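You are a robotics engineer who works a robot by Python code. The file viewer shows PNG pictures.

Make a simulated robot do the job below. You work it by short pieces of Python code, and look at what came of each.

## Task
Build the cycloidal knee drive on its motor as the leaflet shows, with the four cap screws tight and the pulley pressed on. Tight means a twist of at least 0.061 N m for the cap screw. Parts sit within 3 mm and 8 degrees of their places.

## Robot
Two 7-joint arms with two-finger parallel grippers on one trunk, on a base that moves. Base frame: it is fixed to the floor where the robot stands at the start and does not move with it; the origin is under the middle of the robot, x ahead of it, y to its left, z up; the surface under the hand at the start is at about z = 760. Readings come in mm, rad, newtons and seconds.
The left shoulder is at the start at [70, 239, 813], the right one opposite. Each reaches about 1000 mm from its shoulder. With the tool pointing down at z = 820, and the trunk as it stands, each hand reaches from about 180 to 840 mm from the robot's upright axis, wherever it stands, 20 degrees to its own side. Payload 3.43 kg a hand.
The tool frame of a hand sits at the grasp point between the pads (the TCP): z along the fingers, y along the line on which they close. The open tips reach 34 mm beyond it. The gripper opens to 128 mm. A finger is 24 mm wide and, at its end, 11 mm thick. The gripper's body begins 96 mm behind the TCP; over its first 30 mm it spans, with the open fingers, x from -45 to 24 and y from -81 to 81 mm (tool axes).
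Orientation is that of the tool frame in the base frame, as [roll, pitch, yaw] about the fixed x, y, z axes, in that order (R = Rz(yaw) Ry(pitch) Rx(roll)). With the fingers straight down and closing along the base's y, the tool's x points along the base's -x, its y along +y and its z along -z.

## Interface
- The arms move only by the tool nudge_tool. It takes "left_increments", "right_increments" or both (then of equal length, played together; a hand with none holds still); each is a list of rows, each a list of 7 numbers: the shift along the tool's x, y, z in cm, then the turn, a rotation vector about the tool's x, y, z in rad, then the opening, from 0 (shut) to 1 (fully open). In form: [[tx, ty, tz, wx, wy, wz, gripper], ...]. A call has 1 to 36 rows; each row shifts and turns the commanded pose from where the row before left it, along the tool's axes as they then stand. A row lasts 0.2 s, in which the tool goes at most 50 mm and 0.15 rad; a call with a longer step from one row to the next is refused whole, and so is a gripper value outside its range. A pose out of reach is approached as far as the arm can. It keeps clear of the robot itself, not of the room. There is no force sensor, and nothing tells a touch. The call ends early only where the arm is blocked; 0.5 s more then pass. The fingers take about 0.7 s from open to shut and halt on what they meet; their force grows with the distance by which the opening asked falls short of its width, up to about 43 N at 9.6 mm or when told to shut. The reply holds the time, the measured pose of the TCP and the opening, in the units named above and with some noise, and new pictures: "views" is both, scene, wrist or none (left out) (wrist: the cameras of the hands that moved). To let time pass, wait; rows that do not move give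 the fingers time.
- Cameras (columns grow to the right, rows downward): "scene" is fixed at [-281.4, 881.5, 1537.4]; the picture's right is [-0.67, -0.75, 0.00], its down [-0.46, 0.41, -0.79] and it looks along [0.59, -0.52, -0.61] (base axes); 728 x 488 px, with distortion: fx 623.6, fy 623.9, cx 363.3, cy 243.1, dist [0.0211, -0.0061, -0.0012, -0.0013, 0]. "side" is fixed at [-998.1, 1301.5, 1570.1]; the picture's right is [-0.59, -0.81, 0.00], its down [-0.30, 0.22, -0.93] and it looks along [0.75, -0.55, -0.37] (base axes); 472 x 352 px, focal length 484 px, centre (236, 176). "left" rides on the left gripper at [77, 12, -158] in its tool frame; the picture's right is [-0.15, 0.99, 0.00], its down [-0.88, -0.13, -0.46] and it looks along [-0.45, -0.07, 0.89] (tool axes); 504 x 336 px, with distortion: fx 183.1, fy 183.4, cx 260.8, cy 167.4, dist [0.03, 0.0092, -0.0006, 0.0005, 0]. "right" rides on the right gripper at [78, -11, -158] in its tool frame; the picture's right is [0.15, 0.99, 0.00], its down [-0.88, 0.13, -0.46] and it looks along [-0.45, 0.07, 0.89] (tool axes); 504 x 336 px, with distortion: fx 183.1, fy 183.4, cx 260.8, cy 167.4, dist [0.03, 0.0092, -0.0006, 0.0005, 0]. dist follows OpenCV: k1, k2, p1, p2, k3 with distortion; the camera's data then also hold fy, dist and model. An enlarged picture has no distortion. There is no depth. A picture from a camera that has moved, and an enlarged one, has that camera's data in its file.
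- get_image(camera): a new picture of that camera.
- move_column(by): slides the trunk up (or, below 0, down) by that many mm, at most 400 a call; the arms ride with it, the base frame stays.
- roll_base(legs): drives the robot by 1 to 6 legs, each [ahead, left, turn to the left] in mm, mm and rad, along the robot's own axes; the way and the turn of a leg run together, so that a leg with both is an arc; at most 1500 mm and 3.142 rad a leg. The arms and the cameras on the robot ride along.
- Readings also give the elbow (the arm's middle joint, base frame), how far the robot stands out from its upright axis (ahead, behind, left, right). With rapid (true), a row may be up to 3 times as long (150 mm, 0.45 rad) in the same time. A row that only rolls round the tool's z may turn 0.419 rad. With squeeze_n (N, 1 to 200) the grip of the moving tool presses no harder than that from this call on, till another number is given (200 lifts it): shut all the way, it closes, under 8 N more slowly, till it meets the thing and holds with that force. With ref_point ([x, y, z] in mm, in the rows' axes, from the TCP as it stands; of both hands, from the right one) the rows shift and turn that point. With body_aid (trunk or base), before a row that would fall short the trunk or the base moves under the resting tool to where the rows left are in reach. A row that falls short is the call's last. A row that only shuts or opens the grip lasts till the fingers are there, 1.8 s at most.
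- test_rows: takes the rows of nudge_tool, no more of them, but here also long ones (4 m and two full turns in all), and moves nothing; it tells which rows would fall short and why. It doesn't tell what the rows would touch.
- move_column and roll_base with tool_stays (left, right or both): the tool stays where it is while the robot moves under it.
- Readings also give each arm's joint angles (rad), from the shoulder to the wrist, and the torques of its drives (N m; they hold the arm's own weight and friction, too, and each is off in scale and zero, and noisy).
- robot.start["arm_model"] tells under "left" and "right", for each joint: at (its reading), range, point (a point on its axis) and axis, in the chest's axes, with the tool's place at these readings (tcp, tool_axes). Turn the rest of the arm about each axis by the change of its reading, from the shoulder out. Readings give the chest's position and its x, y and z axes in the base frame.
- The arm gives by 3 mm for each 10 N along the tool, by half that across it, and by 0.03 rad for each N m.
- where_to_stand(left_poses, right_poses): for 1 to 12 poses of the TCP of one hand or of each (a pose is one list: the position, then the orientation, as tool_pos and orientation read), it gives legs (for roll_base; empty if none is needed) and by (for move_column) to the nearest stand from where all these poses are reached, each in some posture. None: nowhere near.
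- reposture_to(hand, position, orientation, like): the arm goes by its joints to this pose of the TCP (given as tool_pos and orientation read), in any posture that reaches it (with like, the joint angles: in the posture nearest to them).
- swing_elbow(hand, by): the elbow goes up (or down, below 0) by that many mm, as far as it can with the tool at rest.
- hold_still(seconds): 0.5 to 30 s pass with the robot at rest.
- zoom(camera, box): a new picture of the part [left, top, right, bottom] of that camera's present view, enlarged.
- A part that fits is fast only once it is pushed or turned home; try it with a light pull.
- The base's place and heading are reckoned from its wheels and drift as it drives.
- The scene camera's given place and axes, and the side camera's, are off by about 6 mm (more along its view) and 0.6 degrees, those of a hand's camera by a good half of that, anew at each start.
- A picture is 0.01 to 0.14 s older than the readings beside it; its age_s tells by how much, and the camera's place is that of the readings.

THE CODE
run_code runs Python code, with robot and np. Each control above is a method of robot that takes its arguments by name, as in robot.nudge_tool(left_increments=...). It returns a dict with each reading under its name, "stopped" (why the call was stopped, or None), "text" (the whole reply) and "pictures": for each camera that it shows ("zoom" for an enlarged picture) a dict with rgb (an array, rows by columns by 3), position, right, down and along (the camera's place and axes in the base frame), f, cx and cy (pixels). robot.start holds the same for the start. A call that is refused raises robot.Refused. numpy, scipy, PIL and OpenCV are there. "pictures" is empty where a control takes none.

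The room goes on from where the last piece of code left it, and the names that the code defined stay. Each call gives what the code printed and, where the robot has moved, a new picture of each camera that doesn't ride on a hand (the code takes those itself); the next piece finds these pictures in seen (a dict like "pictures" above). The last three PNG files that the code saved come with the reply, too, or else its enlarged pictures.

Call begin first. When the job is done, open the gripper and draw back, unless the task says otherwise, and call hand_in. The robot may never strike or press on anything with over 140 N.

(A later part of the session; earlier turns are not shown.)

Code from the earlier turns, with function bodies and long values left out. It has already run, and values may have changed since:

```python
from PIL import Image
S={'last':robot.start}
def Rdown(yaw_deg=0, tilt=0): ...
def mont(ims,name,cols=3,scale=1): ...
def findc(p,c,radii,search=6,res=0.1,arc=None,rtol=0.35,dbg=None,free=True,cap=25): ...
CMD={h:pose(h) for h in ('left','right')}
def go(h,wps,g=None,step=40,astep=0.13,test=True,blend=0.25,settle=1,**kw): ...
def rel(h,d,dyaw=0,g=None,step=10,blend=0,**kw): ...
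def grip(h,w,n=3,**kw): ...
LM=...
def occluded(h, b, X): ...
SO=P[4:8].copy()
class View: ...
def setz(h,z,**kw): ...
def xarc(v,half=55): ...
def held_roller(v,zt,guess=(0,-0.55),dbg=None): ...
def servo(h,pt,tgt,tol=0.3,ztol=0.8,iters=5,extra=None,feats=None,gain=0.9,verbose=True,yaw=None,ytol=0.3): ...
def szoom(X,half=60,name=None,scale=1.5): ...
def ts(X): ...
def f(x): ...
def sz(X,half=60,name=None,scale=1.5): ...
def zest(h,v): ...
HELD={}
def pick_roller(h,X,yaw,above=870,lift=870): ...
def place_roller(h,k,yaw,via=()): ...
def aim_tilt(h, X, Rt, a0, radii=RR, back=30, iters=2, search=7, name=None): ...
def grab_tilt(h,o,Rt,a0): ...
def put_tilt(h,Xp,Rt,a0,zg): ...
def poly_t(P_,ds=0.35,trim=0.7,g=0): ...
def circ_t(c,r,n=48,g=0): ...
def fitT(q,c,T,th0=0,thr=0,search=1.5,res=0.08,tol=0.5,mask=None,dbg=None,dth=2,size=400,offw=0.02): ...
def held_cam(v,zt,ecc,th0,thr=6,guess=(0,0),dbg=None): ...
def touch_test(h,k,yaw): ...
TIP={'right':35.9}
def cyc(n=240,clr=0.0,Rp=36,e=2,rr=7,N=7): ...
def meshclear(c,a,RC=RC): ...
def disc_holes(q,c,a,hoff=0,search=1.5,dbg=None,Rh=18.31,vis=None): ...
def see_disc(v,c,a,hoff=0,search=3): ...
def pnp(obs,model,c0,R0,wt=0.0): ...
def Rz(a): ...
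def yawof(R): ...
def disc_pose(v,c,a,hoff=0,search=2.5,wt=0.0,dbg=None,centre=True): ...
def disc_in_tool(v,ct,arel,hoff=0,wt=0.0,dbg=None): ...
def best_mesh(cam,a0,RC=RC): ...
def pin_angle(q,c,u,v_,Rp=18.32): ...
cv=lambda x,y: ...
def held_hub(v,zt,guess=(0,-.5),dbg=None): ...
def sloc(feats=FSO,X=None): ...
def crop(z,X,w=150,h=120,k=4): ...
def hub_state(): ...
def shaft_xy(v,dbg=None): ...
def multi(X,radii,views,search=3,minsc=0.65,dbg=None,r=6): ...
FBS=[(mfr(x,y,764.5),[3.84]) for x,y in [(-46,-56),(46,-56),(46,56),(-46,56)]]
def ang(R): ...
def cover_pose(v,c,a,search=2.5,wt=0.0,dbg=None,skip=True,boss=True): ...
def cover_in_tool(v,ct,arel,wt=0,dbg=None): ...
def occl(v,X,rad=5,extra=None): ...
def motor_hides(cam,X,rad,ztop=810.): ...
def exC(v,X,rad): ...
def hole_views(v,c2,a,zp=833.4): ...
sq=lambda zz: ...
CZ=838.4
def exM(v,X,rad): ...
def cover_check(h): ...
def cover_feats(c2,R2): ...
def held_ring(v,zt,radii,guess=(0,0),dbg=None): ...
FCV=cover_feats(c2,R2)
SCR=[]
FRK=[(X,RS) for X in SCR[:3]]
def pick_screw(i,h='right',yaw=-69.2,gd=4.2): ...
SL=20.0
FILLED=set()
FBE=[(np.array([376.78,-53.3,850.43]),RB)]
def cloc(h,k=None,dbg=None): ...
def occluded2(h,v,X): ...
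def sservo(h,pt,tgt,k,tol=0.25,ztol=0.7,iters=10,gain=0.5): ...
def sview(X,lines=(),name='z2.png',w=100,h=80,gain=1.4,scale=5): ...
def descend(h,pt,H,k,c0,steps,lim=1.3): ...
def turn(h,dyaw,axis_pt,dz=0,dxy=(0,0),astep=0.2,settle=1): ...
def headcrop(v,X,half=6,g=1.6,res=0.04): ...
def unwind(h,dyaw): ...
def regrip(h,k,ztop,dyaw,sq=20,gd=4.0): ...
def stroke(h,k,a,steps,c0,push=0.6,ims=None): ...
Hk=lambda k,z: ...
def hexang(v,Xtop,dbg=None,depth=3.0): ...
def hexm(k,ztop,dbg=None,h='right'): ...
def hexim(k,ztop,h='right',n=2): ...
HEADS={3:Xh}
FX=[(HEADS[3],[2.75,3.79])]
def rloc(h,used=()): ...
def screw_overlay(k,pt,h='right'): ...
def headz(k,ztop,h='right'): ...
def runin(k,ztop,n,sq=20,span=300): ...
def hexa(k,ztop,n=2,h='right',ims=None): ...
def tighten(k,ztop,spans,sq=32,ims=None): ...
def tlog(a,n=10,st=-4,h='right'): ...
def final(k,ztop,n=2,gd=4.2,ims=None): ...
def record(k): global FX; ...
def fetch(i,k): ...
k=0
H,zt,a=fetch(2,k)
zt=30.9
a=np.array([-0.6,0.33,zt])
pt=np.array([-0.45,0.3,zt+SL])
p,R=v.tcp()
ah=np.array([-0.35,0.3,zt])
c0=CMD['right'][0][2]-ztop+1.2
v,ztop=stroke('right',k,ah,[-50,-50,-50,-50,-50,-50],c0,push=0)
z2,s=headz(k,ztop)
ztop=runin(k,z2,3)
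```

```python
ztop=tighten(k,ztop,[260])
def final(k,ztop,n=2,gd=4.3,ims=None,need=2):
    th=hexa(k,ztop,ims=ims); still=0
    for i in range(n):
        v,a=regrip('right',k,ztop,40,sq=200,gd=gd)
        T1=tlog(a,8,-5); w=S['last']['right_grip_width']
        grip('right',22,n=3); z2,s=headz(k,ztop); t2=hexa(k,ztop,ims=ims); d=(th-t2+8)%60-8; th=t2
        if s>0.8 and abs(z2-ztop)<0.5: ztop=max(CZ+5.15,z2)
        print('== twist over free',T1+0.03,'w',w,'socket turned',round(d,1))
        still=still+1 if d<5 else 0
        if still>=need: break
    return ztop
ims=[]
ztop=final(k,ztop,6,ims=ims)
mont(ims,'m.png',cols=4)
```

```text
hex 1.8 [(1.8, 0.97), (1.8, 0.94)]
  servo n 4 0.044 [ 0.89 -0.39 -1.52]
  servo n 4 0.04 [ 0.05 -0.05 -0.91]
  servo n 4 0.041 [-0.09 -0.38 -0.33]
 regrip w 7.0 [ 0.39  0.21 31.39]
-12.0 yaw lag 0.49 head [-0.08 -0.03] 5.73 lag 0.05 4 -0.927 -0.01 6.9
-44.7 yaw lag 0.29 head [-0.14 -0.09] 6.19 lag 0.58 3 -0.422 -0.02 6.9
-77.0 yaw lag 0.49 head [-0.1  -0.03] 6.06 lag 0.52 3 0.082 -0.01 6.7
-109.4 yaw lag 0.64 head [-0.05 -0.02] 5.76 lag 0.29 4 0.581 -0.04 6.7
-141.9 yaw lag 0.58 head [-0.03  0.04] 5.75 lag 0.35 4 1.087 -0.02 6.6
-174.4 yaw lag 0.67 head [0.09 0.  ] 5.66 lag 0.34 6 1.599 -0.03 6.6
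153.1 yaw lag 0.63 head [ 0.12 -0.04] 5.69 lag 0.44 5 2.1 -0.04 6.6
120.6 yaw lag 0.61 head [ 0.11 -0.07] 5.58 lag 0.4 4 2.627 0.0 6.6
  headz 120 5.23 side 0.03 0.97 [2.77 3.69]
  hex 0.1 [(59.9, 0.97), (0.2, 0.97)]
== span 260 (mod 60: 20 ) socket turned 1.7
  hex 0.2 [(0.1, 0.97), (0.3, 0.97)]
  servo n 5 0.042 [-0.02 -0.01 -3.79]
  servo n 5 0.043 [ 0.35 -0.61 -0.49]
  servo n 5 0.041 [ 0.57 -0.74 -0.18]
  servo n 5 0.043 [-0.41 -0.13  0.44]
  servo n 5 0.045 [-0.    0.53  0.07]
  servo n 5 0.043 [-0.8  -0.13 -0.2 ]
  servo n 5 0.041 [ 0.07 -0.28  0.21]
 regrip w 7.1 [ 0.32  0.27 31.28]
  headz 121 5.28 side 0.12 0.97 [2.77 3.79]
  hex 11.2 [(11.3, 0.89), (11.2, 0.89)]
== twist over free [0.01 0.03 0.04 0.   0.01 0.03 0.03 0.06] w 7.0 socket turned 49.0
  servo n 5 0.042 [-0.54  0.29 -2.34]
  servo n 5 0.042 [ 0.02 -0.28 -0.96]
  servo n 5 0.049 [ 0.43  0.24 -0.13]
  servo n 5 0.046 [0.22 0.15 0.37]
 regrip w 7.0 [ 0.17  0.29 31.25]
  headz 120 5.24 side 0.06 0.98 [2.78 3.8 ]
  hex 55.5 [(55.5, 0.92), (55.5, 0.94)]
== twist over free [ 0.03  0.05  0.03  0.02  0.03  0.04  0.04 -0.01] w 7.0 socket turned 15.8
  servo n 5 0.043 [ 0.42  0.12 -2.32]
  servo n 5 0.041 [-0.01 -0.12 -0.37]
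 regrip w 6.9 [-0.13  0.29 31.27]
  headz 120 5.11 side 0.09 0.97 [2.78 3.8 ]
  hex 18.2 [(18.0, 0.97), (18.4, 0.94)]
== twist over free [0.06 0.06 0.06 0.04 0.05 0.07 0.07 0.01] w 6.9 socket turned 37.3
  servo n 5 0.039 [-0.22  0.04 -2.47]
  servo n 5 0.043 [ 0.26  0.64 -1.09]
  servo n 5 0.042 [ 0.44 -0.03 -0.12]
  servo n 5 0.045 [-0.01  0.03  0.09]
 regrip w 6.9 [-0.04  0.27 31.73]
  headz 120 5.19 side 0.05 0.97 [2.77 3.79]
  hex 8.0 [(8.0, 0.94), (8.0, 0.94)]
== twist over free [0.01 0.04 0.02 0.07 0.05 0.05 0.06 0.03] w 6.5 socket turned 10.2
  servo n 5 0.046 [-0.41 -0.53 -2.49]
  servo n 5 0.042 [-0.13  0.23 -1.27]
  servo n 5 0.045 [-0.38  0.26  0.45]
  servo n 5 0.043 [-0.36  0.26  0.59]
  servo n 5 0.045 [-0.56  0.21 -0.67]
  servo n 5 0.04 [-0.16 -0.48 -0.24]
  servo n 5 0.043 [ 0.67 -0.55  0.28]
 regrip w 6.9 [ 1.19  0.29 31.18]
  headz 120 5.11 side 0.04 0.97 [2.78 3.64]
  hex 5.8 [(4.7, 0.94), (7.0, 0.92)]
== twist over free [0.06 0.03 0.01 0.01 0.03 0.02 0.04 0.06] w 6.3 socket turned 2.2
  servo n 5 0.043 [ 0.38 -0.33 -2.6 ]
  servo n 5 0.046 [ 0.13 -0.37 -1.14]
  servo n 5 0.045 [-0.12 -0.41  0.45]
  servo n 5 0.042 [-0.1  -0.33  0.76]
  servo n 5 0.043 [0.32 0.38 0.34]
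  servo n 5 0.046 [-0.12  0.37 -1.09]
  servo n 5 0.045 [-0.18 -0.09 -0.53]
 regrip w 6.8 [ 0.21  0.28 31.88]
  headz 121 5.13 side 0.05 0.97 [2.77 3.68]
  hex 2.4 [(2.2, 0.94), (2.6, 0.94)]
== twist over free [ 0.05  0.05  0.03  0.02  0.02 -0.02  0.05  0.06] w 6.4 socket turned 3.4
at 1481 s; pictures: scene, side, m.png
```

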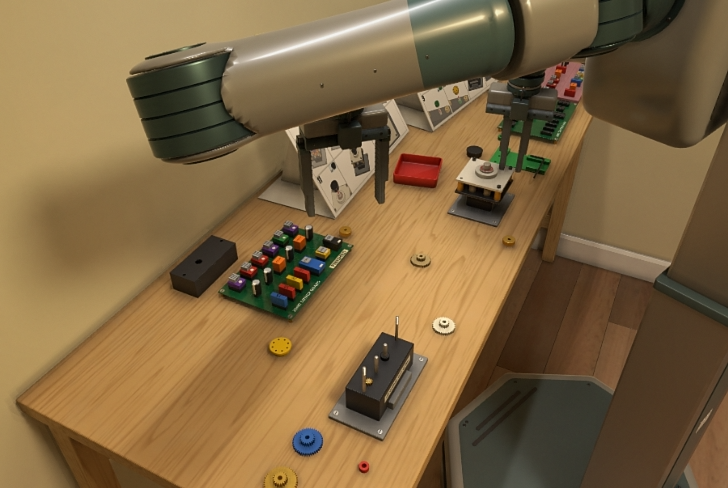

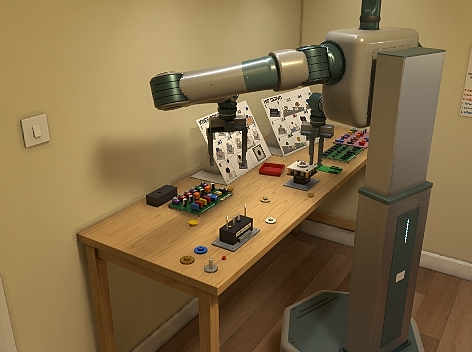

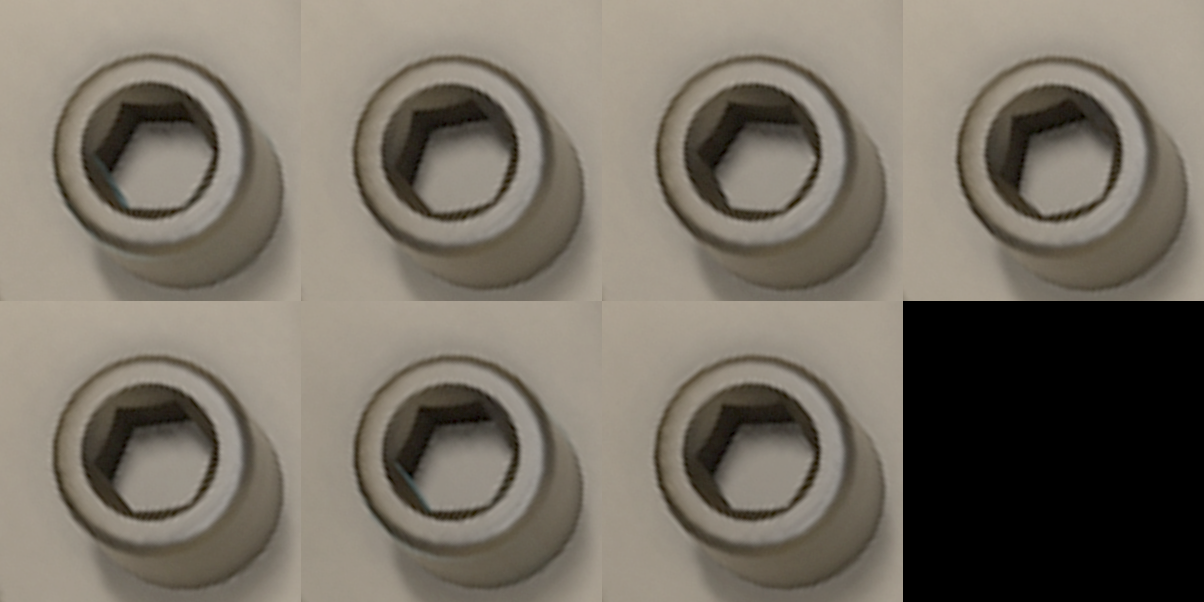

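```python
record(0)
print(len(FRK),[f[0] for f in FRK])
def rloc(h,used=()):
    v=View(h); v.loc(FBS+[LM['gring']]+[f for i,f in enumerate(FCV) if i not in FILLED]+FX+[f for i,f in enumerate(FRK) if i not in used]+FRH,skip=lambda s,c:occl(s,c,4,exM) or occluded(h,s.raw,c),minsc=0.7); return v
FRH=[]
p,R=CMD['right']
go('right',[([p[0],p[1],925],Rdown(-69.2)),([440,-215,925],Rdown(-69.2)),([440,-215,880],Rdown(-69.2))],g=60/128,step=25,settle=3)
v=rloc('right',range(3)); print(v.n,v.e)
q=v.zoom([425,-230,775],75); Image.fromarray(q['rgb']).resize((1008,672)).save('m.png')
z=sview([420,-230,775],name='z2.png',w=110,h=70,scale=5)
```

```text
5 0.047 120
4 0.018 -150
3 0.013 -60
[ 353.35 -104.63  844.02] [-39.97 -40.13  10.62] [0.06 0.09 0.06] [2.77 3.82]
head 5.617712265606997
3 [array([ 449.67, -174.88,  778.66]), array([ 460.34, -202.96,  778.7 ]), array([ 471.02, -231.02,  778.65])]
dev [-1.9  0.5  4.9] [ 0.03 -0.09  0.58]
4 0.029344197795439723
 scene 3 [ 0.14 -0.36] [0.29 0.46]
at 1490 s; pictures: scene, side, m.png, z2.png
```

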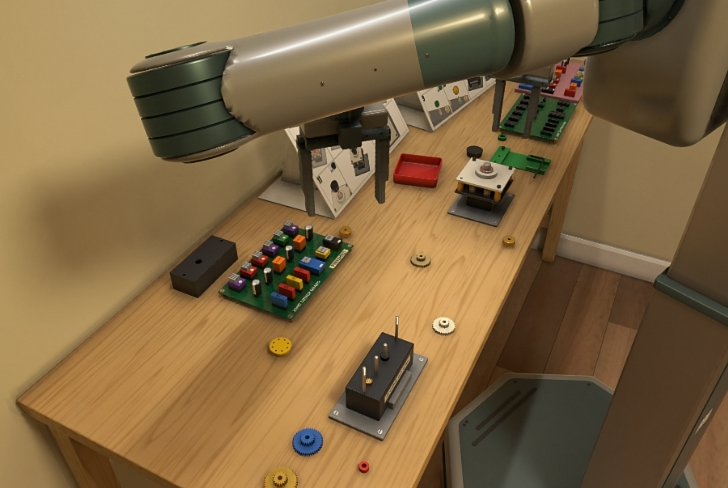

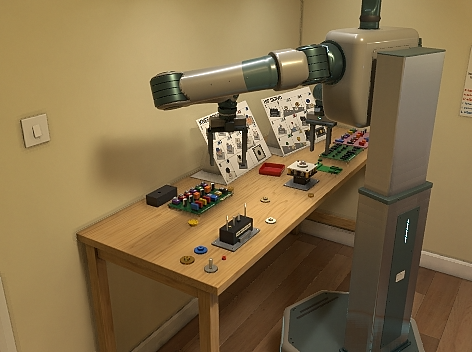

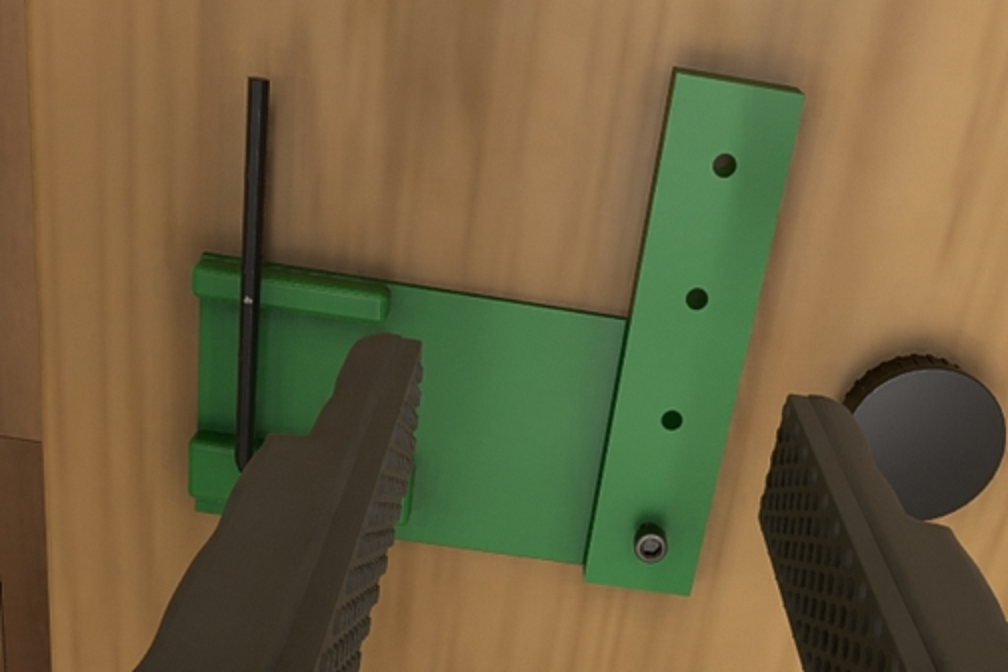

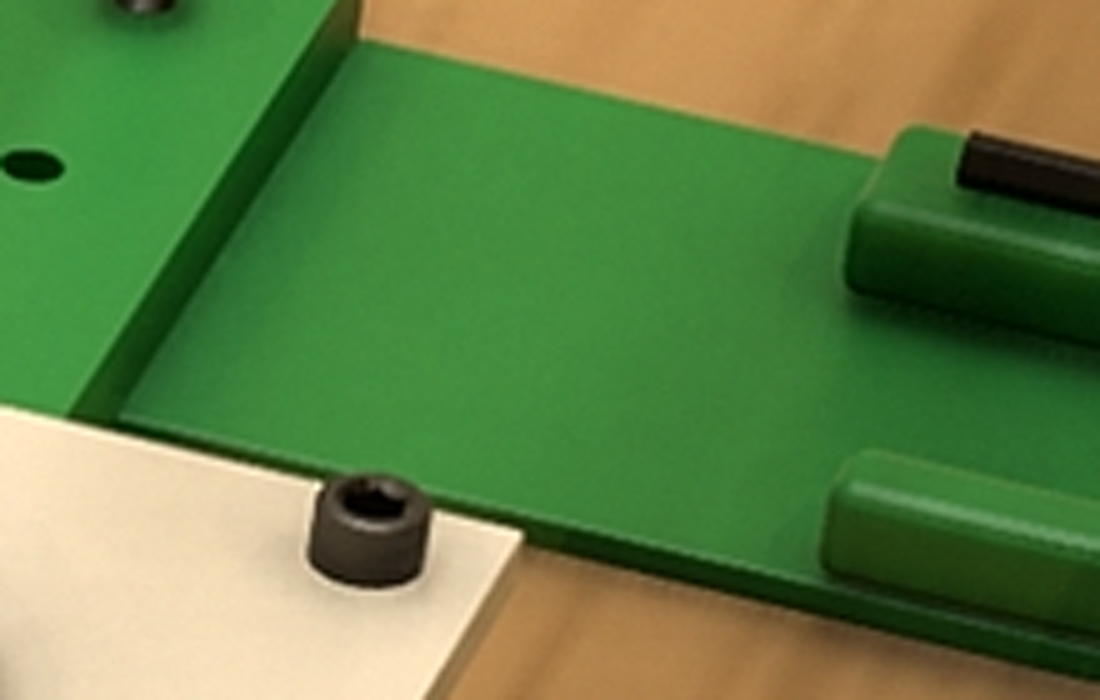

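```python
zs=[]
for i in range(3):
    X=np.array([SCR[i][0],SCR[i][1],770.0]); q=v.zoom(X,8); o,rr,s=findc(q,X,[2.7],search=3,rtol=0.5)
    c=np.array(q['position']); d=o-c; u=d[:2]/np.linalg.norm(d[:2]); t=((X-c)[:2]@u)/(d[:2]@u); z=c[2]+t*d[2]; print(o-X,rr,s,z); zs.append((z,rr[0]))
print(np.mean(zs,0))
```

```text
[-0.06  0.01  0.  ] [2.61] 0.998066246509552 769.7599855054711
[-0.09  0.1   0.  ] [2.61] 0.9990637898445129 769.5815352291875
[-0.12  0.16  0.  ] [2.61] 0.9991359710693359 769.5232520359773
[769.62   2.61]
at 1490 s; pictures: 5090_zoom.png, 5091_zoom.png, 5092_zoom.png
```

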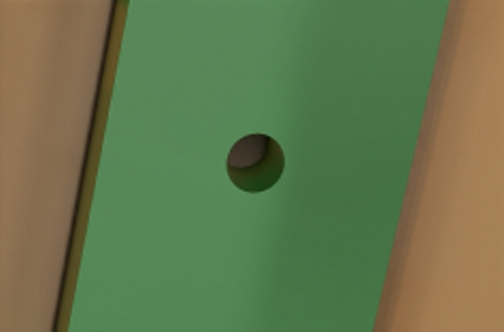

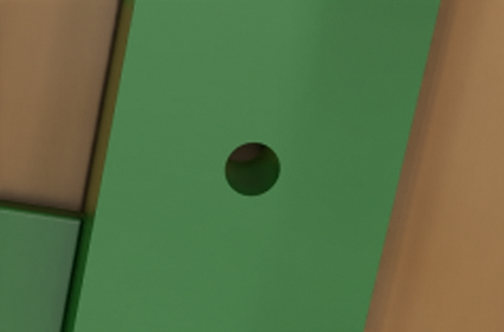

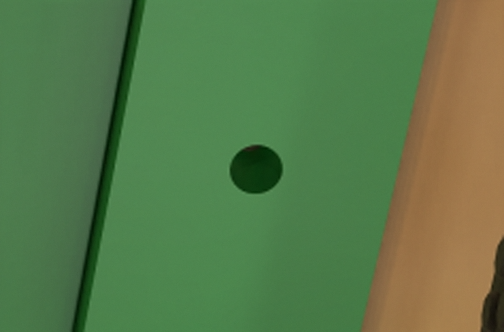

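```python
FRH=[(np.array([SCR[i][0],SCR[i][1],769.7]),[2.61]) for i in range(3)]
HEADS[0]=np.array([353.32,-104.58,843.75]); FX=[(HEADS[j],[2.75,3.79]) for j in HEADS]
k=2
H,zt,a=fetch(3,k)
```

```text
aim 3 0.96 [ 0.09 -0.16  0.  ] [ 1.11 -0.87 16.39]
 aim 3 0.95 [ 0.07 -0.14  0.  ] [-0.67  0.16  1.28]
 aim 3 0.94 [ 0.08 -0.18  0.  ] [-0.69  0.56  0.78]
 aim 3 0.94 [ 0.13 -0.17  0.  ] [-0.58 -0.3   0.01]
 aim 3 0.93 [ 0.06 -0.16  0.  ] [ 0.02 -0.1   0.31]
 w 7.3 zt 31.652286512935007
 held [ 0.02  0.33 31.65] [2.78 3.83] 0.68 7.3
held [ 0.22  0.43 31.65] [2.77 4.  ] 0.4 2
tip [-1.12  0.36 15.71]
 scene 3 [ 0.08 -0.42] [0.23 0.45]
at 1508 s; pictures: scene, side, m.png, z2.png
```

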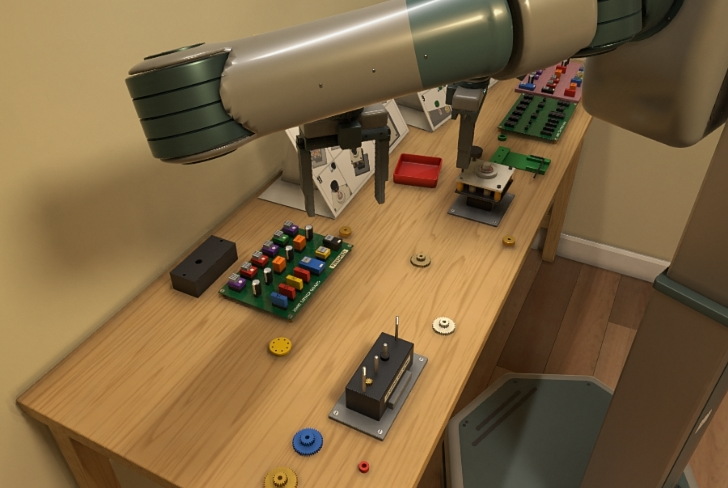

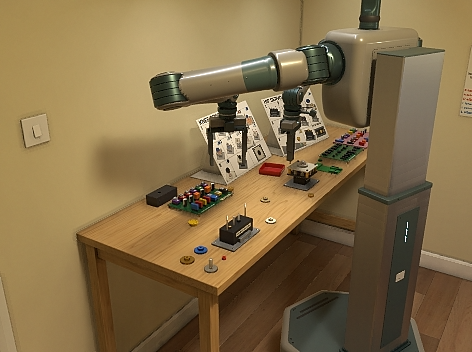

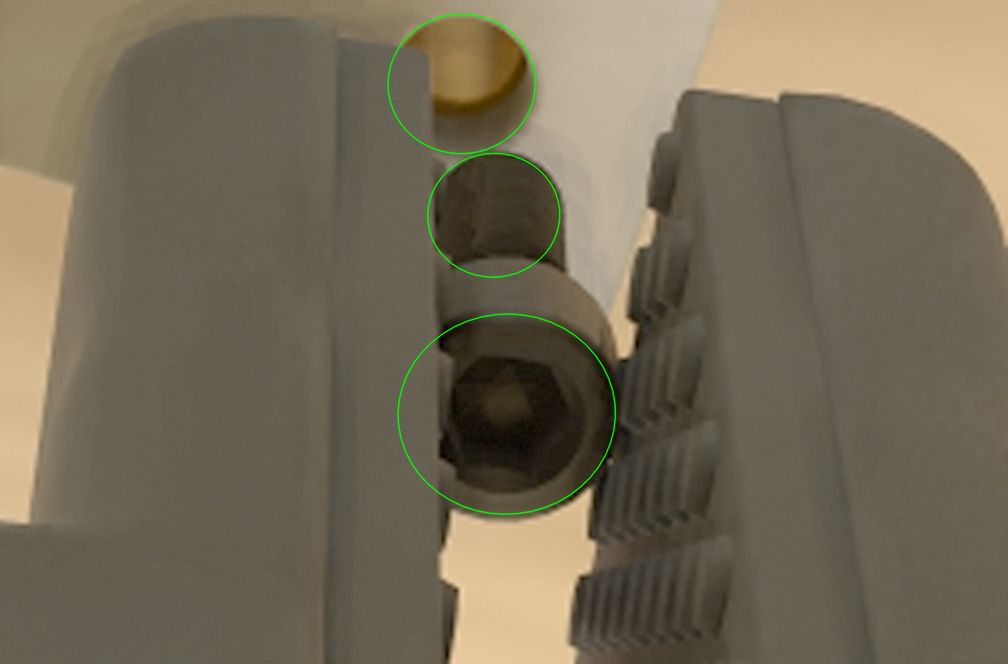

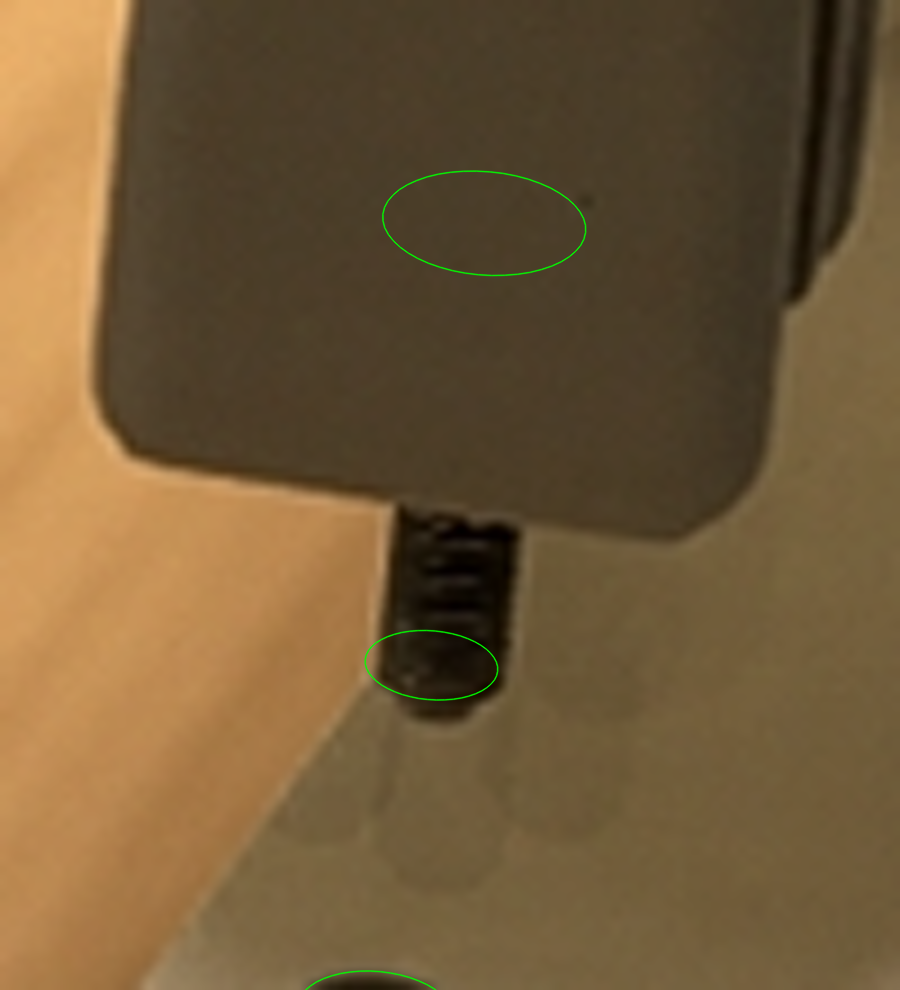

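```python
FX=[(HEADS[j],[2.75,3.79]) for j in HEADS]+FBE
pt=np.array([a[0]+0.2,a[1]+0.1,zt+SL])
turn('right',30,pt)
v,d=sservo('right',pt,H+[0,0,3],k)
p,R=v.tcp(); c0=CMD['right'][0][2]-(p+R@pt)[2]+CZ
v,e=descend('right',pt,H,k,c0,[2,2,2,2,2,2,1.5,1.2,1.0,0.8,0.8],lim=1.5)
print(S['last']['right_joint angles'])
Image.fromarray(v.zoom(Hk(k,CZ+8),20)['rgb']).save('m.png')
```

```text
servo n 3 0.053 [  0.47  -1.2  -12.29]
  servo n 3 0.056 [ 0.84  0.74 -3.16]
  servo n 3 0.046 [ 0.15  0.05 -0.55]
cmd 1.55 tip [0.16 0.16 1.06] lag -0.48 (array([ 0.17,  0.44, 31.65]), array([2.69, 3.97]), 0.45)
cmd -0.45 tip [ 0.58  0.32 -0.84] lag -0.39 (array([ 0.19,  0.46, 31.65]), array([2.64, 3.96]), 0.42)
cmd -2.45 tip [-0.56  0.05 -3.27] lag -0.82 (array([ 0.21,  0.43, 31.65]), array([2.61, 3.98]), 0.47)
cmd -4.45 tip [-0.01  0.12 -5.63] lag -1.17 (array([ 0.16,  0.45, 31.65]), array([2.65, 3.94]), 0.48)
cmd -6.45 tip [-0.09 -0.27 -7.05] lag -0.59 (array([ 0.17,  0.43, 31.65]), array([2.65, 3.96]), 0.45)
cmd -8.45 tip [-0.3   0.34 -9.2 ] lag -0.75 (array([ 0.12,  0.47, 31.65]), array([2.68, 3.88]), 0.42)
cmd -9.95 tip [ -0.04  -0.01 -10.33] lag -0.38 (array([ 0.16,  0.48, 31.65]), array([2.65, 3.94]), 0.41)
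cmd -11.15 tip [ -0.19  -0.34 -11.01] lag 0.14 (array([ 0.15,  0.47, 31.65]), array([2.66, 3.94]), 0.43)
cmd -12.15 tip [ -0.16  -0.05 -12.16] lag -0.01 (array([ 0.22,  0.45, 31.65]), array([2.62, 3.95]), 0.4)
cmd -12.95 tip [ -0.14  -0.05 -12.16] lag 0.8 (array([ 0.17,  0.44, 31.65]), array([2.67, 3.99]), 0.39)
cmd -13.75 tip [ -0.15  -0.03 -12.16] lag 1.59 (array([ 0.16,  0.43, 31.65]), array([2.67, 3.99]), 0.38)
[1.518, 0.154, -2.166, 2.066, -1.939, 1.075, -2.166]
at 1522 s; pictures: scene, side, m.png
```

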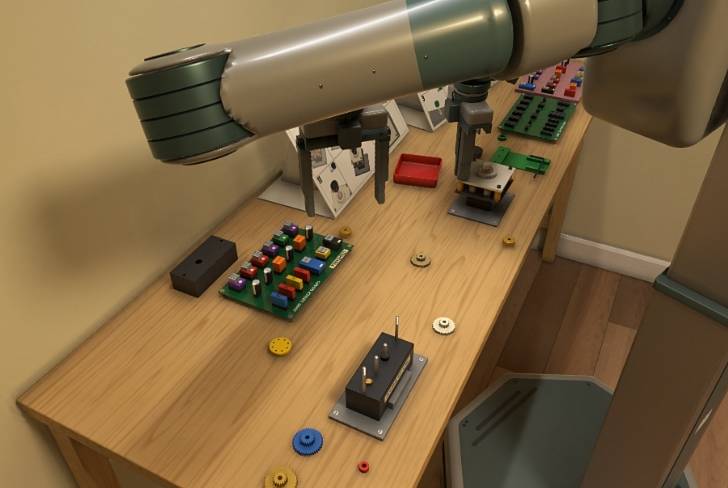

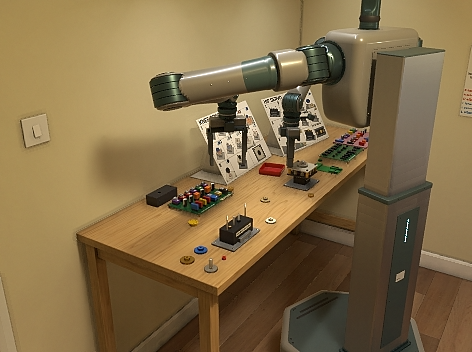

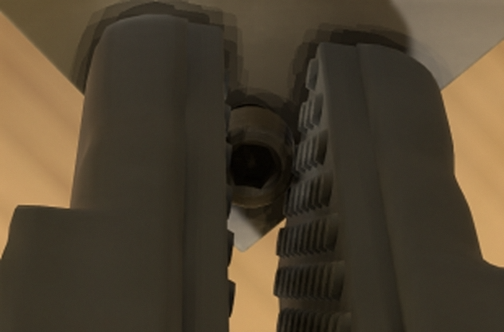

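```python
rel('right',[0,0,1.0],settle=0)
ah=np.array([a[0]+0.1,a[1]+0.05,zt]); ztop=CZ+SL-12.16
c0=CMD['right'][0][2]-ztop+1.2
v,ztop=stroke('right',k,ah,[-50,-50,-50,-50,-50,-50],c0,push=0)
grip('right',20,n=3); z2,s=headz(k,ztop)
assert s>0.8 and abs(z2-ztop)<1.2
ztop=runin(k,z2,3)
Image.fromarray(headcrop(cloc('right',k),Hk(k,ztop))).save('m.png')
```

```text
10.6 yaw lag 0.56 head [0.12 0.01] 7.86 lag 1.33 4 -1.361 -0.02 7.3
-39.7 yaw lag 0.2 head [ 0.14 -0.03] 8.08 lag 1.66 5 -0.543 -0.02 7.2
-89.6 yaw lag 0.34 head [ 0.04 -0.21] 7.85 lag 1.54 3 0.258 -0.03 7.2
-139.6 yaw lag 0.32 head [ 0.09 -0.08] 7.67 lag 1.47 5 1.051 -0.02 7.1
170.2 yaw lag 0.13 head [-0.04 -0.17] 7.24 lag 1.15 4 1.831 -0.02 7.1
120.3 yaw lag 0.27 head [-0.04 -0.04] 7.34 lag 1.37 4 2.672 -0.02 6.9
  headz 120 7.74 side 0.11 0.95 [2.78 3.8 ]
  servo n 3 0.056 [ 0.37 -1.35 -0.7 ]
  servo n 3 0.061 [-0.39 -0.4  -0.26]
  servo n 3 0.053 [-0.08  0.13 -0.61]
  servo n 3 0.052 [-0.08  0.11 -0.59]
  servo n 3 0.05 [0.21 0.56 0.18]
  servo n 3 0.059 [0.32 0.7  0.22]
  servo n 3 0.042 [ 0.11 -0.86 -0.02]
 regrip w 7.2 [ 0.75  0.33 30.78]
0.5 yaw lag 0.46 head [ 0.03 -0.09] 7.93 lag 0.62 6 -1.157 -0.03 6.9
-59.8 yaw lag 0.18 head [-0.01  0.04] 7.99 lag 0.82 5 -0.185 -0.1 6.9
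-119.6 yaw lag 0.3 head [-0.01 -0.14] 7.76 lag 0.73 4 0.791 -0.04 6.9
-179.6 yaw lag 0.3 head [0.13 0.05] 7.85 lag 0.95 4 1.745 -0.02 6.9
120.3 yaw lag 0.22 head [ 0.04 -0.04] 7.56 lag 0.79 4 2.67 -0.04 6.9
  headz 120 7.21 side 0.07 0.95 [2.78 3.69]
  servo n 3 0.054 [ 0.48 -1.34 -3.07]
  servo n 3 0.055 [ 0.93 -1.04 -0.4 ]
  servo n 3 0.048 [-0.7   0.24  0.65]
  servo n 3 0.062 [0.14 0.23 0.31]
 regrip w 6.8 [-0.31  0.41 31.57]
0.4 yaw lag 0.36 head [ 0.02 -0.02] 7.37 lag 0.59 6 -1.162 -0.02 6.8
-59.5 yaw lag 0.42 head [0.07 0.12] 7.48 lag 0.84 5 -0.185 -0.03 6.8
-119.5 yaw lag 0.4 head [-0.04 -0.31] 7.21 lag 0.69 4 0.777 -0.02 6.8
-179.3 yaw lag 0.68 head [-0.13 -0.12] 7.75 lag 1.37 4 1.721 -0.04 6.5
120.3 yaw lag 0.29 head [-0.18  0.06] 7.48 lag 1.23 4 2.683 -0.02 6.5
  headz 120 6.47 side 0.09 0.97 [2.76 3.66]
  servo n 3 0.044 [ 0.25  0.54 -1.86]
  servo n 3 0.049 [ 0.54 -0.   -0.33]
  servo n 3 0.05 [ 0.23 -0.14  0.15]
 regrip w 6.5 [ 0.19  0.39 31.54]
0.5 yaw lag 0.49 head [ 0.12 -0.03] 7.57 lag 0.52 6 -1.15 -0.02 6.5
-59.8 yaw lag 0.13 head [0.03 0.07] 7.73 lag 0.81 5 -0.18 -0.03 6.5
-119.5 yaw lag 0.47 head [ 0.01 -0.28] 7.45 lag 0.66 4 0.785 -0.03 6.5
-179.2 yaw lag 0.79 head [ 0.03 -0.05] 7.59 lag 0.94 4 1.73 -0.03 6.5
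120.7 yaw lag 0.63 head [-0.08 -0.03] 7.29 lag 0.77 4 2.656 -0.02 6.5
  headz 121 6.09 side 0.05 0.96 [2.76 3.76]
at 1604 s; pictures: scene, side, m.png
```

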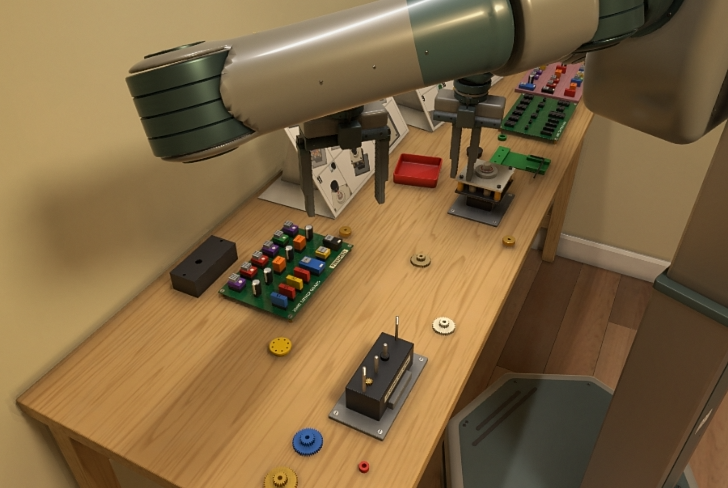

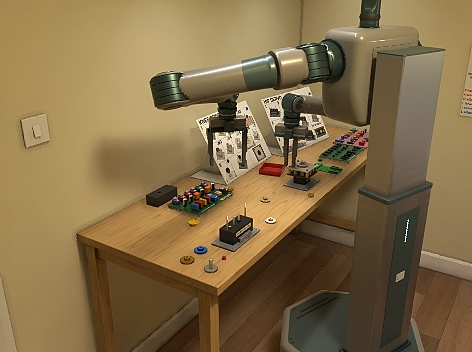

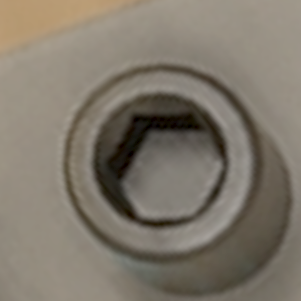

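```python
ztop=CZ+6.05
def ladder(k,ztop,sq,n,span=40,gd=4.3,need=2,LOG=[]):
    th=hexa(k,ztop); still=0
    for i in range(n):
        with contextlib.redirect_stdout(io.StringIO()):
            v,a=regrip('right',k,ztop,span,sq=sq,gd=gd)
            T1=tlog(a,4,-span/4); w=S['last']['right_grip_width']
            grip('right',22,n=3); z2,s=headz(k,ztop); t2=hexa(k,ztop); d=(th-t2+8)%60-8; th=t2
        if s>0.8 and abs(z2-ztop)<0.5: ztop=max(CZ+5.15,z2)
        print('sq',sq,'twist',T1+0.03,'w',w,'a',a,'z',round(z2-CZ,2),'turned',round(d,1)); LOG.append((sq,d,z2-CZ))
        still=still+1 if d<5 else 0
        if still>=need: break
    return ztop
import contextlib, io
ztop=tighten(k,ztop,[220],sq=9)
LG=[]
ztop=ladder(k,ztop,9,8,LOG=LG)
```

```text
hex 60.0 [(60.0, 0.92), (59.9, 0.92)]
  servo n 5 0.077 [ 0.48 -0.93 -4.09]
  servo n 5 0.074 [-0.36 -0.28 -0.34]
  servo n 5 0.076 [0.02 0.48 0.65]
  servo n 5 0.073 [ 0.46 -0.29 -0.47]
  servo n 5 0.078 [-0.44  0.08 -0.89]
  servo n 5 0.079 [-0.84  0.26  0.08]
  servo n 5 0.075 [-0.16 -0.09  1.11]
 regrip w 7.5 [-0.68  0.39 30.56]
-50.8 yaw lag 0.53 head [0.06 0.08] 6.2 lag 0.32 5 -0.325 0.0 7.5
-82.2 yaw lag 0.63 head [ 0.06 -0.14] 6.09 lag 0.28 3 0.176 0.0 7.4
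-113.6 yaw lag 0.6 head [0.09 0.02] 6.41 lag 0.66 3 0.686 -0.02 7.4
-145.3 yaw lag 0.33 head [ 0.07 -0.08] 6.16 lag 0.49 4 1.185 -0.02 7.4
-176.8 yaw lag 0.31 head [0.27 0.01] 6.43 lag 0.83 4 1.682 -0.03 7.4
151.7 yaw lag 0.19 head [ 0.46 -0.17] 7.39 lag 1.86 4 2.175 0.0 7.4
120.5 yaw lag 0.49 head [ 0.19 -0.39] 7.12 lag 1.66 4 2.655 -0.02 7.4
  headz 120 5.46 side 0.09 0.96 [2.75 3.78]
  hex 10.8 [(11.4, 0.94), (10.2, 0.92)]
== span 220 (mod 60: 40 ) socket turned 49.1
  hex 11.1 [(11.2, 0.89), (11.1, 0.92)]
sq 9 twist [0.01 0.   0.   0.01] w 6.7 a [-0.26  0.29 31.47] z 5.42 turned 9.7
sq 9 twist [0.03 0.03 0.06 0.05] w 6.5 a [ 1.04  0.31 31.58] z 5.45 turned -1.8
sq 9 twist [-0.01  0.01 -0.08  0.04] w 6.7 a [-0.21  0.29 31.41] z 5.4 turned -2.8
at 1661 s; pictures: scene, side, 5828_zoom.png, 5829_zoom.png, 5830_zoom.png
```

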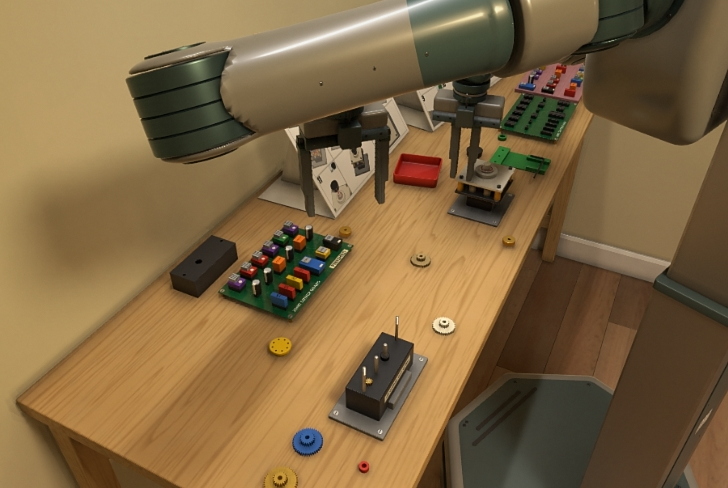

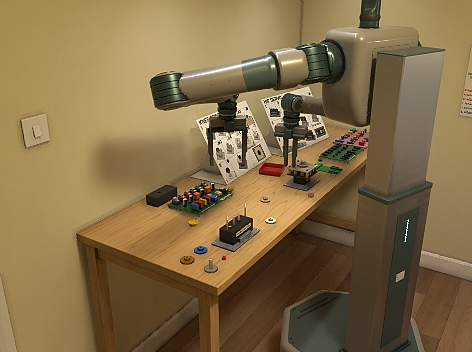

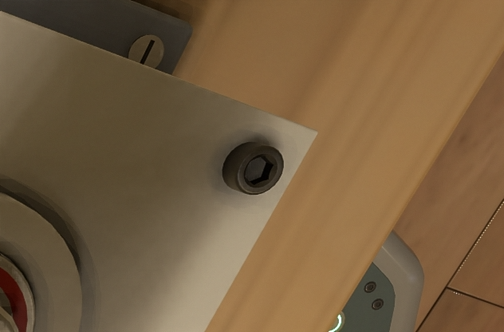

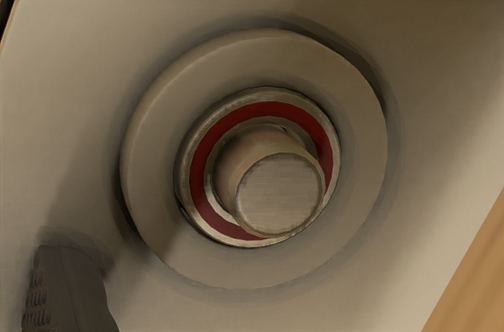

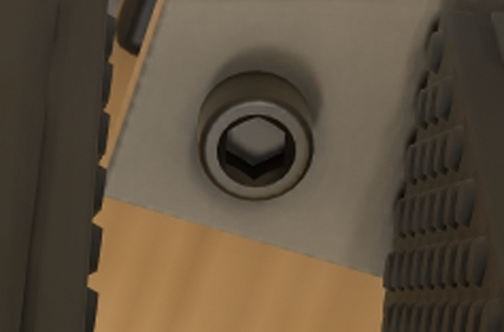

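```python
for sq in (16,24,32,200):
    ztop=ladder(k,ztop,sq,5,LOG=LG)
for sq in (9,16,24,32,200): print(sq,round(sum(d for s_,d,z in LG if s_==sq),1))
Image.fromarray(headcrop(cloc('right',k),Hk(k,ztop))).save('m.png')
```

```text
hex 6.0 [(6.2, 0.97), (5.8, 0.97)]
sq 16 twist [-0.01 -0.06 -0.01  0.05] w 6.4 a [-0.17  0.24 31.61] z 5.32 turned 0.9
sq 16 twist [-0.01 -0.03  0.    0.05] w 6.4 a [-0.25  0.29 31.7 ] z 5.24 turned 0.1
  hex 5.4 [(5.4, 0.92), (5.4, 0.92)]
sq 24 twist [0.05 0.01 0.04 0.05] w 6.6 a [-0.01  0.4  31.3 ] z 5.33 turned 27.2
sq 24 twist [0.05 0.05 0.09 0.08] w 6.2 a [-0.27  0.3  31.64] z 5.21 turned 32.2
sq 24 twist [ 0.03 -0.02 -0.01  0.1 ] w 6.2 a [ 0.34  0.29 31.16] z 5.07 turned 1.4
sq 24 twist [-0.01 -0.05 -0.01  0.07] w 6.4 a [ 0.65  0.25 31.62] z 5.15 turned -1.7
  hex 6.2 [(6.4, 0.97), (6.0, 0.97)]
sq 32 twist [-0.01 -0.09  0.04  0.08] w 6.2 a [-0.35  0.25 31.45] z 5.18 turned 2.1
sq 32 twist [-0.02 -0.07 -0.04  0.08] w 6.1 a [ 0.06  0.3  31.52] z 5.23 turned -0.2
  hex 4.8 [(4.3, 0.94), (5.4, 0.94)]
sq 200 twist [ 0.01 -0.06  0.    0.07] w 6.1 a [-0.19  0.25 31.65] z 5.05 turned 0.6
sq 200 twist [ 0.01 -0.14 -0.03  0.09] w 5.8 a [ 0.08  0.25 31.56] z 5.18 turned 1.7
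9 5.2
16 1.0
24 59.1
32 1.9
200 2.3
at 1782 s; pictures: scene, side, m.png
```

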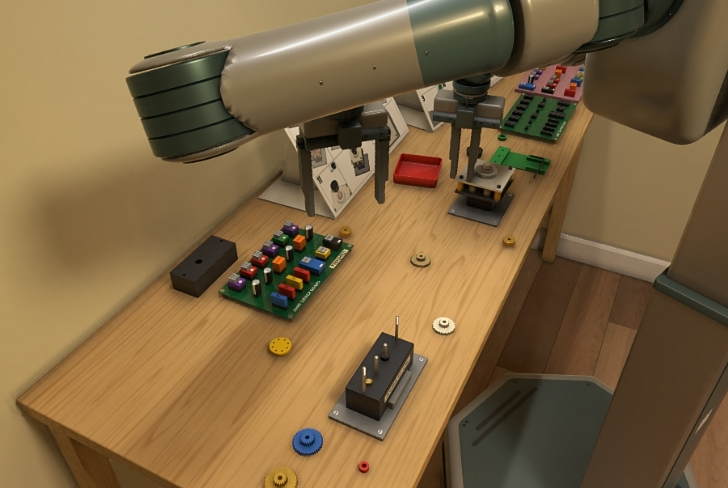

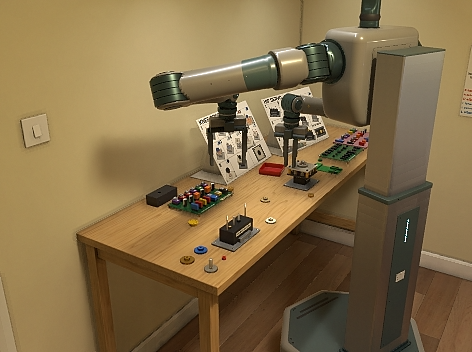

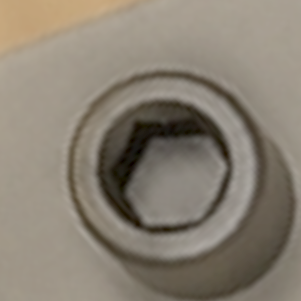

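```python
def flatstroke(k,ztop,th,tmax=0.16,maxang=58,st=3,gd=4.4,sq=200):
    y=yawof(CMD['right'][1]); y=(y-60)%360+60      # 60..420
    y0=180+(th+5)%60-5+2
    with contextlib.redirect_stdout(io.StringIO()):
        v,a=regrip('right',k,ztop,y0-y,sq=sq,gd=gd)
    w0=S['last']['right_grip_width']; T=[S['last']['right_joint torques'][6]+0.03]; W=[w0]; ang=0
    while ang<maxang:
        turn('right',-st,a,settle=0); ang+=st; T.append(S['last']['right_joint torques'][6]+0.03); W.append(S['last']['right_grip_width'])
        if (T[-1]>=tmax and T[-2]>=tmax-0.02) or W[-1]>min(W)+0.55: break
    print('start',round(y0,1),'a',a,'ang',ang); print(' T',np.round(T,2).tolist()); print(' W',W)
    grip('right',22,n=3)
    y=yawof(CMD['right'][1]); y=(y-60)%360+60
    turn('right',120-y,[0,0.25,0],settle=2)
    t2=hexa(k,ztop); z2,s=headz(k,ztop); print('== turned',round((th-t2+3)%60-3,1))
    return t2,T
th=hexa(k,ztop)
th,T=flatstroke(k,ztop,th)
```

```text
hex 2.2 [(2.2, 0.94), (2.2, 0.94)]
start 184.2 a [ 0.16  0.32 31.28] ang 60
 T [-0.01, 0.04, 0.09, 0.1, 0.07, -0.03, 0.07, 0.07, 0.07, 0.1, 0.09, 0.08, 0.07, 0.09, 0.11, 0.1, 0.08, 0.1, 0.12, 0.12, 0.11]
 W [5.9, 5.9, 5.9, 5.9, 6.3, 6.3, 6.3, 6.3, 6.2, 6.4, 6.2, 6.2, 6.2, 6.2, 6.2, 6.2, 6.2, 6.2, 6.2, 6.3, 6.3]
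  hex 13.4 [(13.6, 0.94), (13.1, 0.92)]
  headz 120 5.21 side 0.09 0.96 [2.75 3.76]
== turned 48.8
at 1802 s; pictures: scene, side, 6562_zoom.png, 6563_zoom.png, 6564_zoom.png
```

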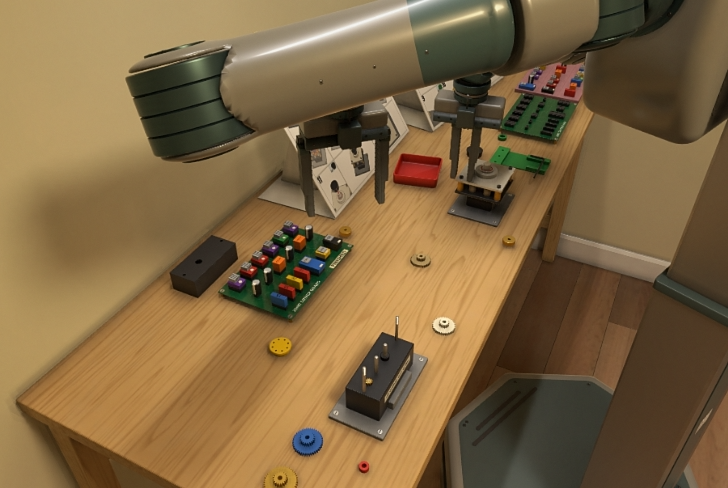

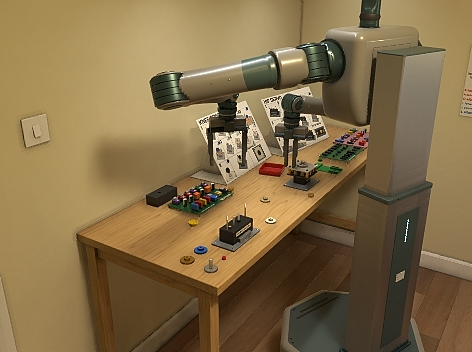

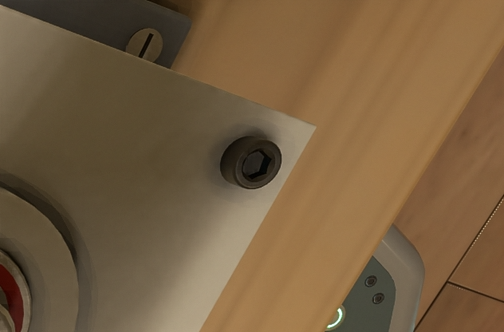

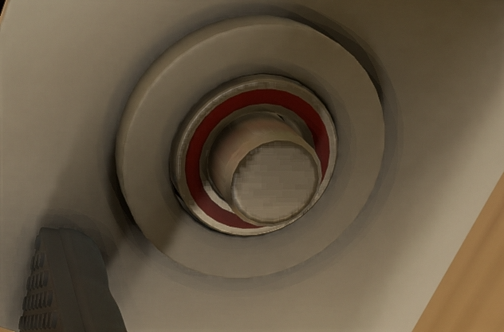

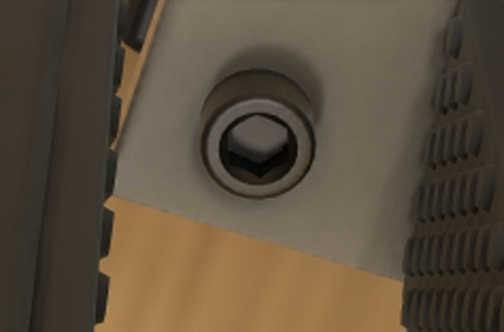

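```python
def flatstroke(k,ztop,th,tmax=0.108,maxang=58,st=3,gd=4.4,sq=200):
    y=yawof(CMD['right'][1]); y=(y-60)%360+60
    y0=180+(th+5)%60-5+2
    with contextlib.redirect_stdout(io.StringIO()):
        v,a=regrip('right',k,ztop,y0-y,sq=sq,gd=gd)
    w0=S['last']['right_grip_width']; T=[S['last']['right_joint torques'][6]+0.03]; W=[w0]; ang=0
    while ang<maxang:
        turn('right',-st,a,settle=0); ang+=st; T.append(S['last']['right_joint torques'][6]+0.03); W.append(S['last']['right_grip_width'])
        if (len(T)>6 and np.mean(T[-3:])>=tmax) or W[-1]>min(W)+0.75: break
    print('start',round(y0,1),'a',a,'ang',ang); print(' T',np.round(T,2).tolist()); print(' W',W)
    grip('right',22,n=3)
    y=yawof(CMD['right'][1]); y=(y-60)%360+60
    turn('right',120-y,[0,0.25,0],settle=2)
    t2=hexa(k,ztop); z2,s=headz(k,ztop); print('== turned',round((th-t2+3)%60-3,1))
    return t2,T
def goto_head(k2):
    p,R=CMD['right']; rel('right',[0,0,35],settle=0)
    go('right',[([SO[k2][0],SO[k2][1],p[2]+35],None),([SO[k2][0],SO[k2][1],p[2]+8],None)],g=22/128,step=20,settle=2)
    print(S['last']['right_joint angles'],yawof(CMD['right'][1]))
    with contextlib.redirect_stdout(io.StringIO()):
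        v,d=sservo('right',np.array([0,0.25,TIP['right']-4.4]),Hk(k2,CZ+5.15+2),k2,tol=0.8,ztol=0.8,iters=4)
    print(d)
FILLED.add(2); HEADS[2]=np.array([SO[2][0],SO[2][1]-0.05,843.7]); THX={2:th}
FX=[(HEADS[j],[2.75,3.79]) for j in HEADS]+FBE
def cloc(h,k=None,dbg=None):
    fe=FBS+[LM['gring']]+[(HEADS[j],[2.75,3.79]) for j in HEADS if j!=k]+FBE
    v=View(h); v.loc(fe,skip=lambda s,c:occl(s,c,4,exM) or occluded2(h,s,c),minsc=0.7,dbg=dbg); return v
k=0; ztop=CZ+5.15
goto_head(k); th=hexa(k,ztop)
th,T=flatstroke(k,ztop,th); THX[k]=th
```

```text
dev [-2.39  2.82  6.76] [-0.16  0.03  0.13]
[0.81, 0.546, -1.419, 2.334, -2.231, 1.806, 2.702] 120.0314554014161
[-0.08 -0.19 -0.12]
  hex 0.9 [(0.8, 0.97), (1.0, 0.97)]
start 182.9 a [ 0.13  0.19 31.3 ] ang 60
 T [-0.03, 0.06, 0.05, 0.04, 0.04, 0.08, 0.07, 0.02, 0.08, 0.08, 0.07, 0.07, 0.08, 0.1, 0.11, 0.08, 0.07, 0.03, 0.05, 0.04, 0.02]
 W [6.8, 6.8, 6.8, 6.8, 7.0, 7.0, 7.0, 7.0, 7.0, 7.1, 7.1, 7.1, 7.1, 7.1, 7.1, 7.1, 7.1, 7.1, 7.0, 7.0, 7.0]
  hex 45.2 [(45.3, 0.92), (45.1, 0.94)]
  headz 120 5.18 side 0.16 0.97 [2.78 3.68]
== turned 15.7
at 1828 s; pictures: scene, side, 6669_zoom.png, 6670_zoom.png, 6671_zoom.png
```

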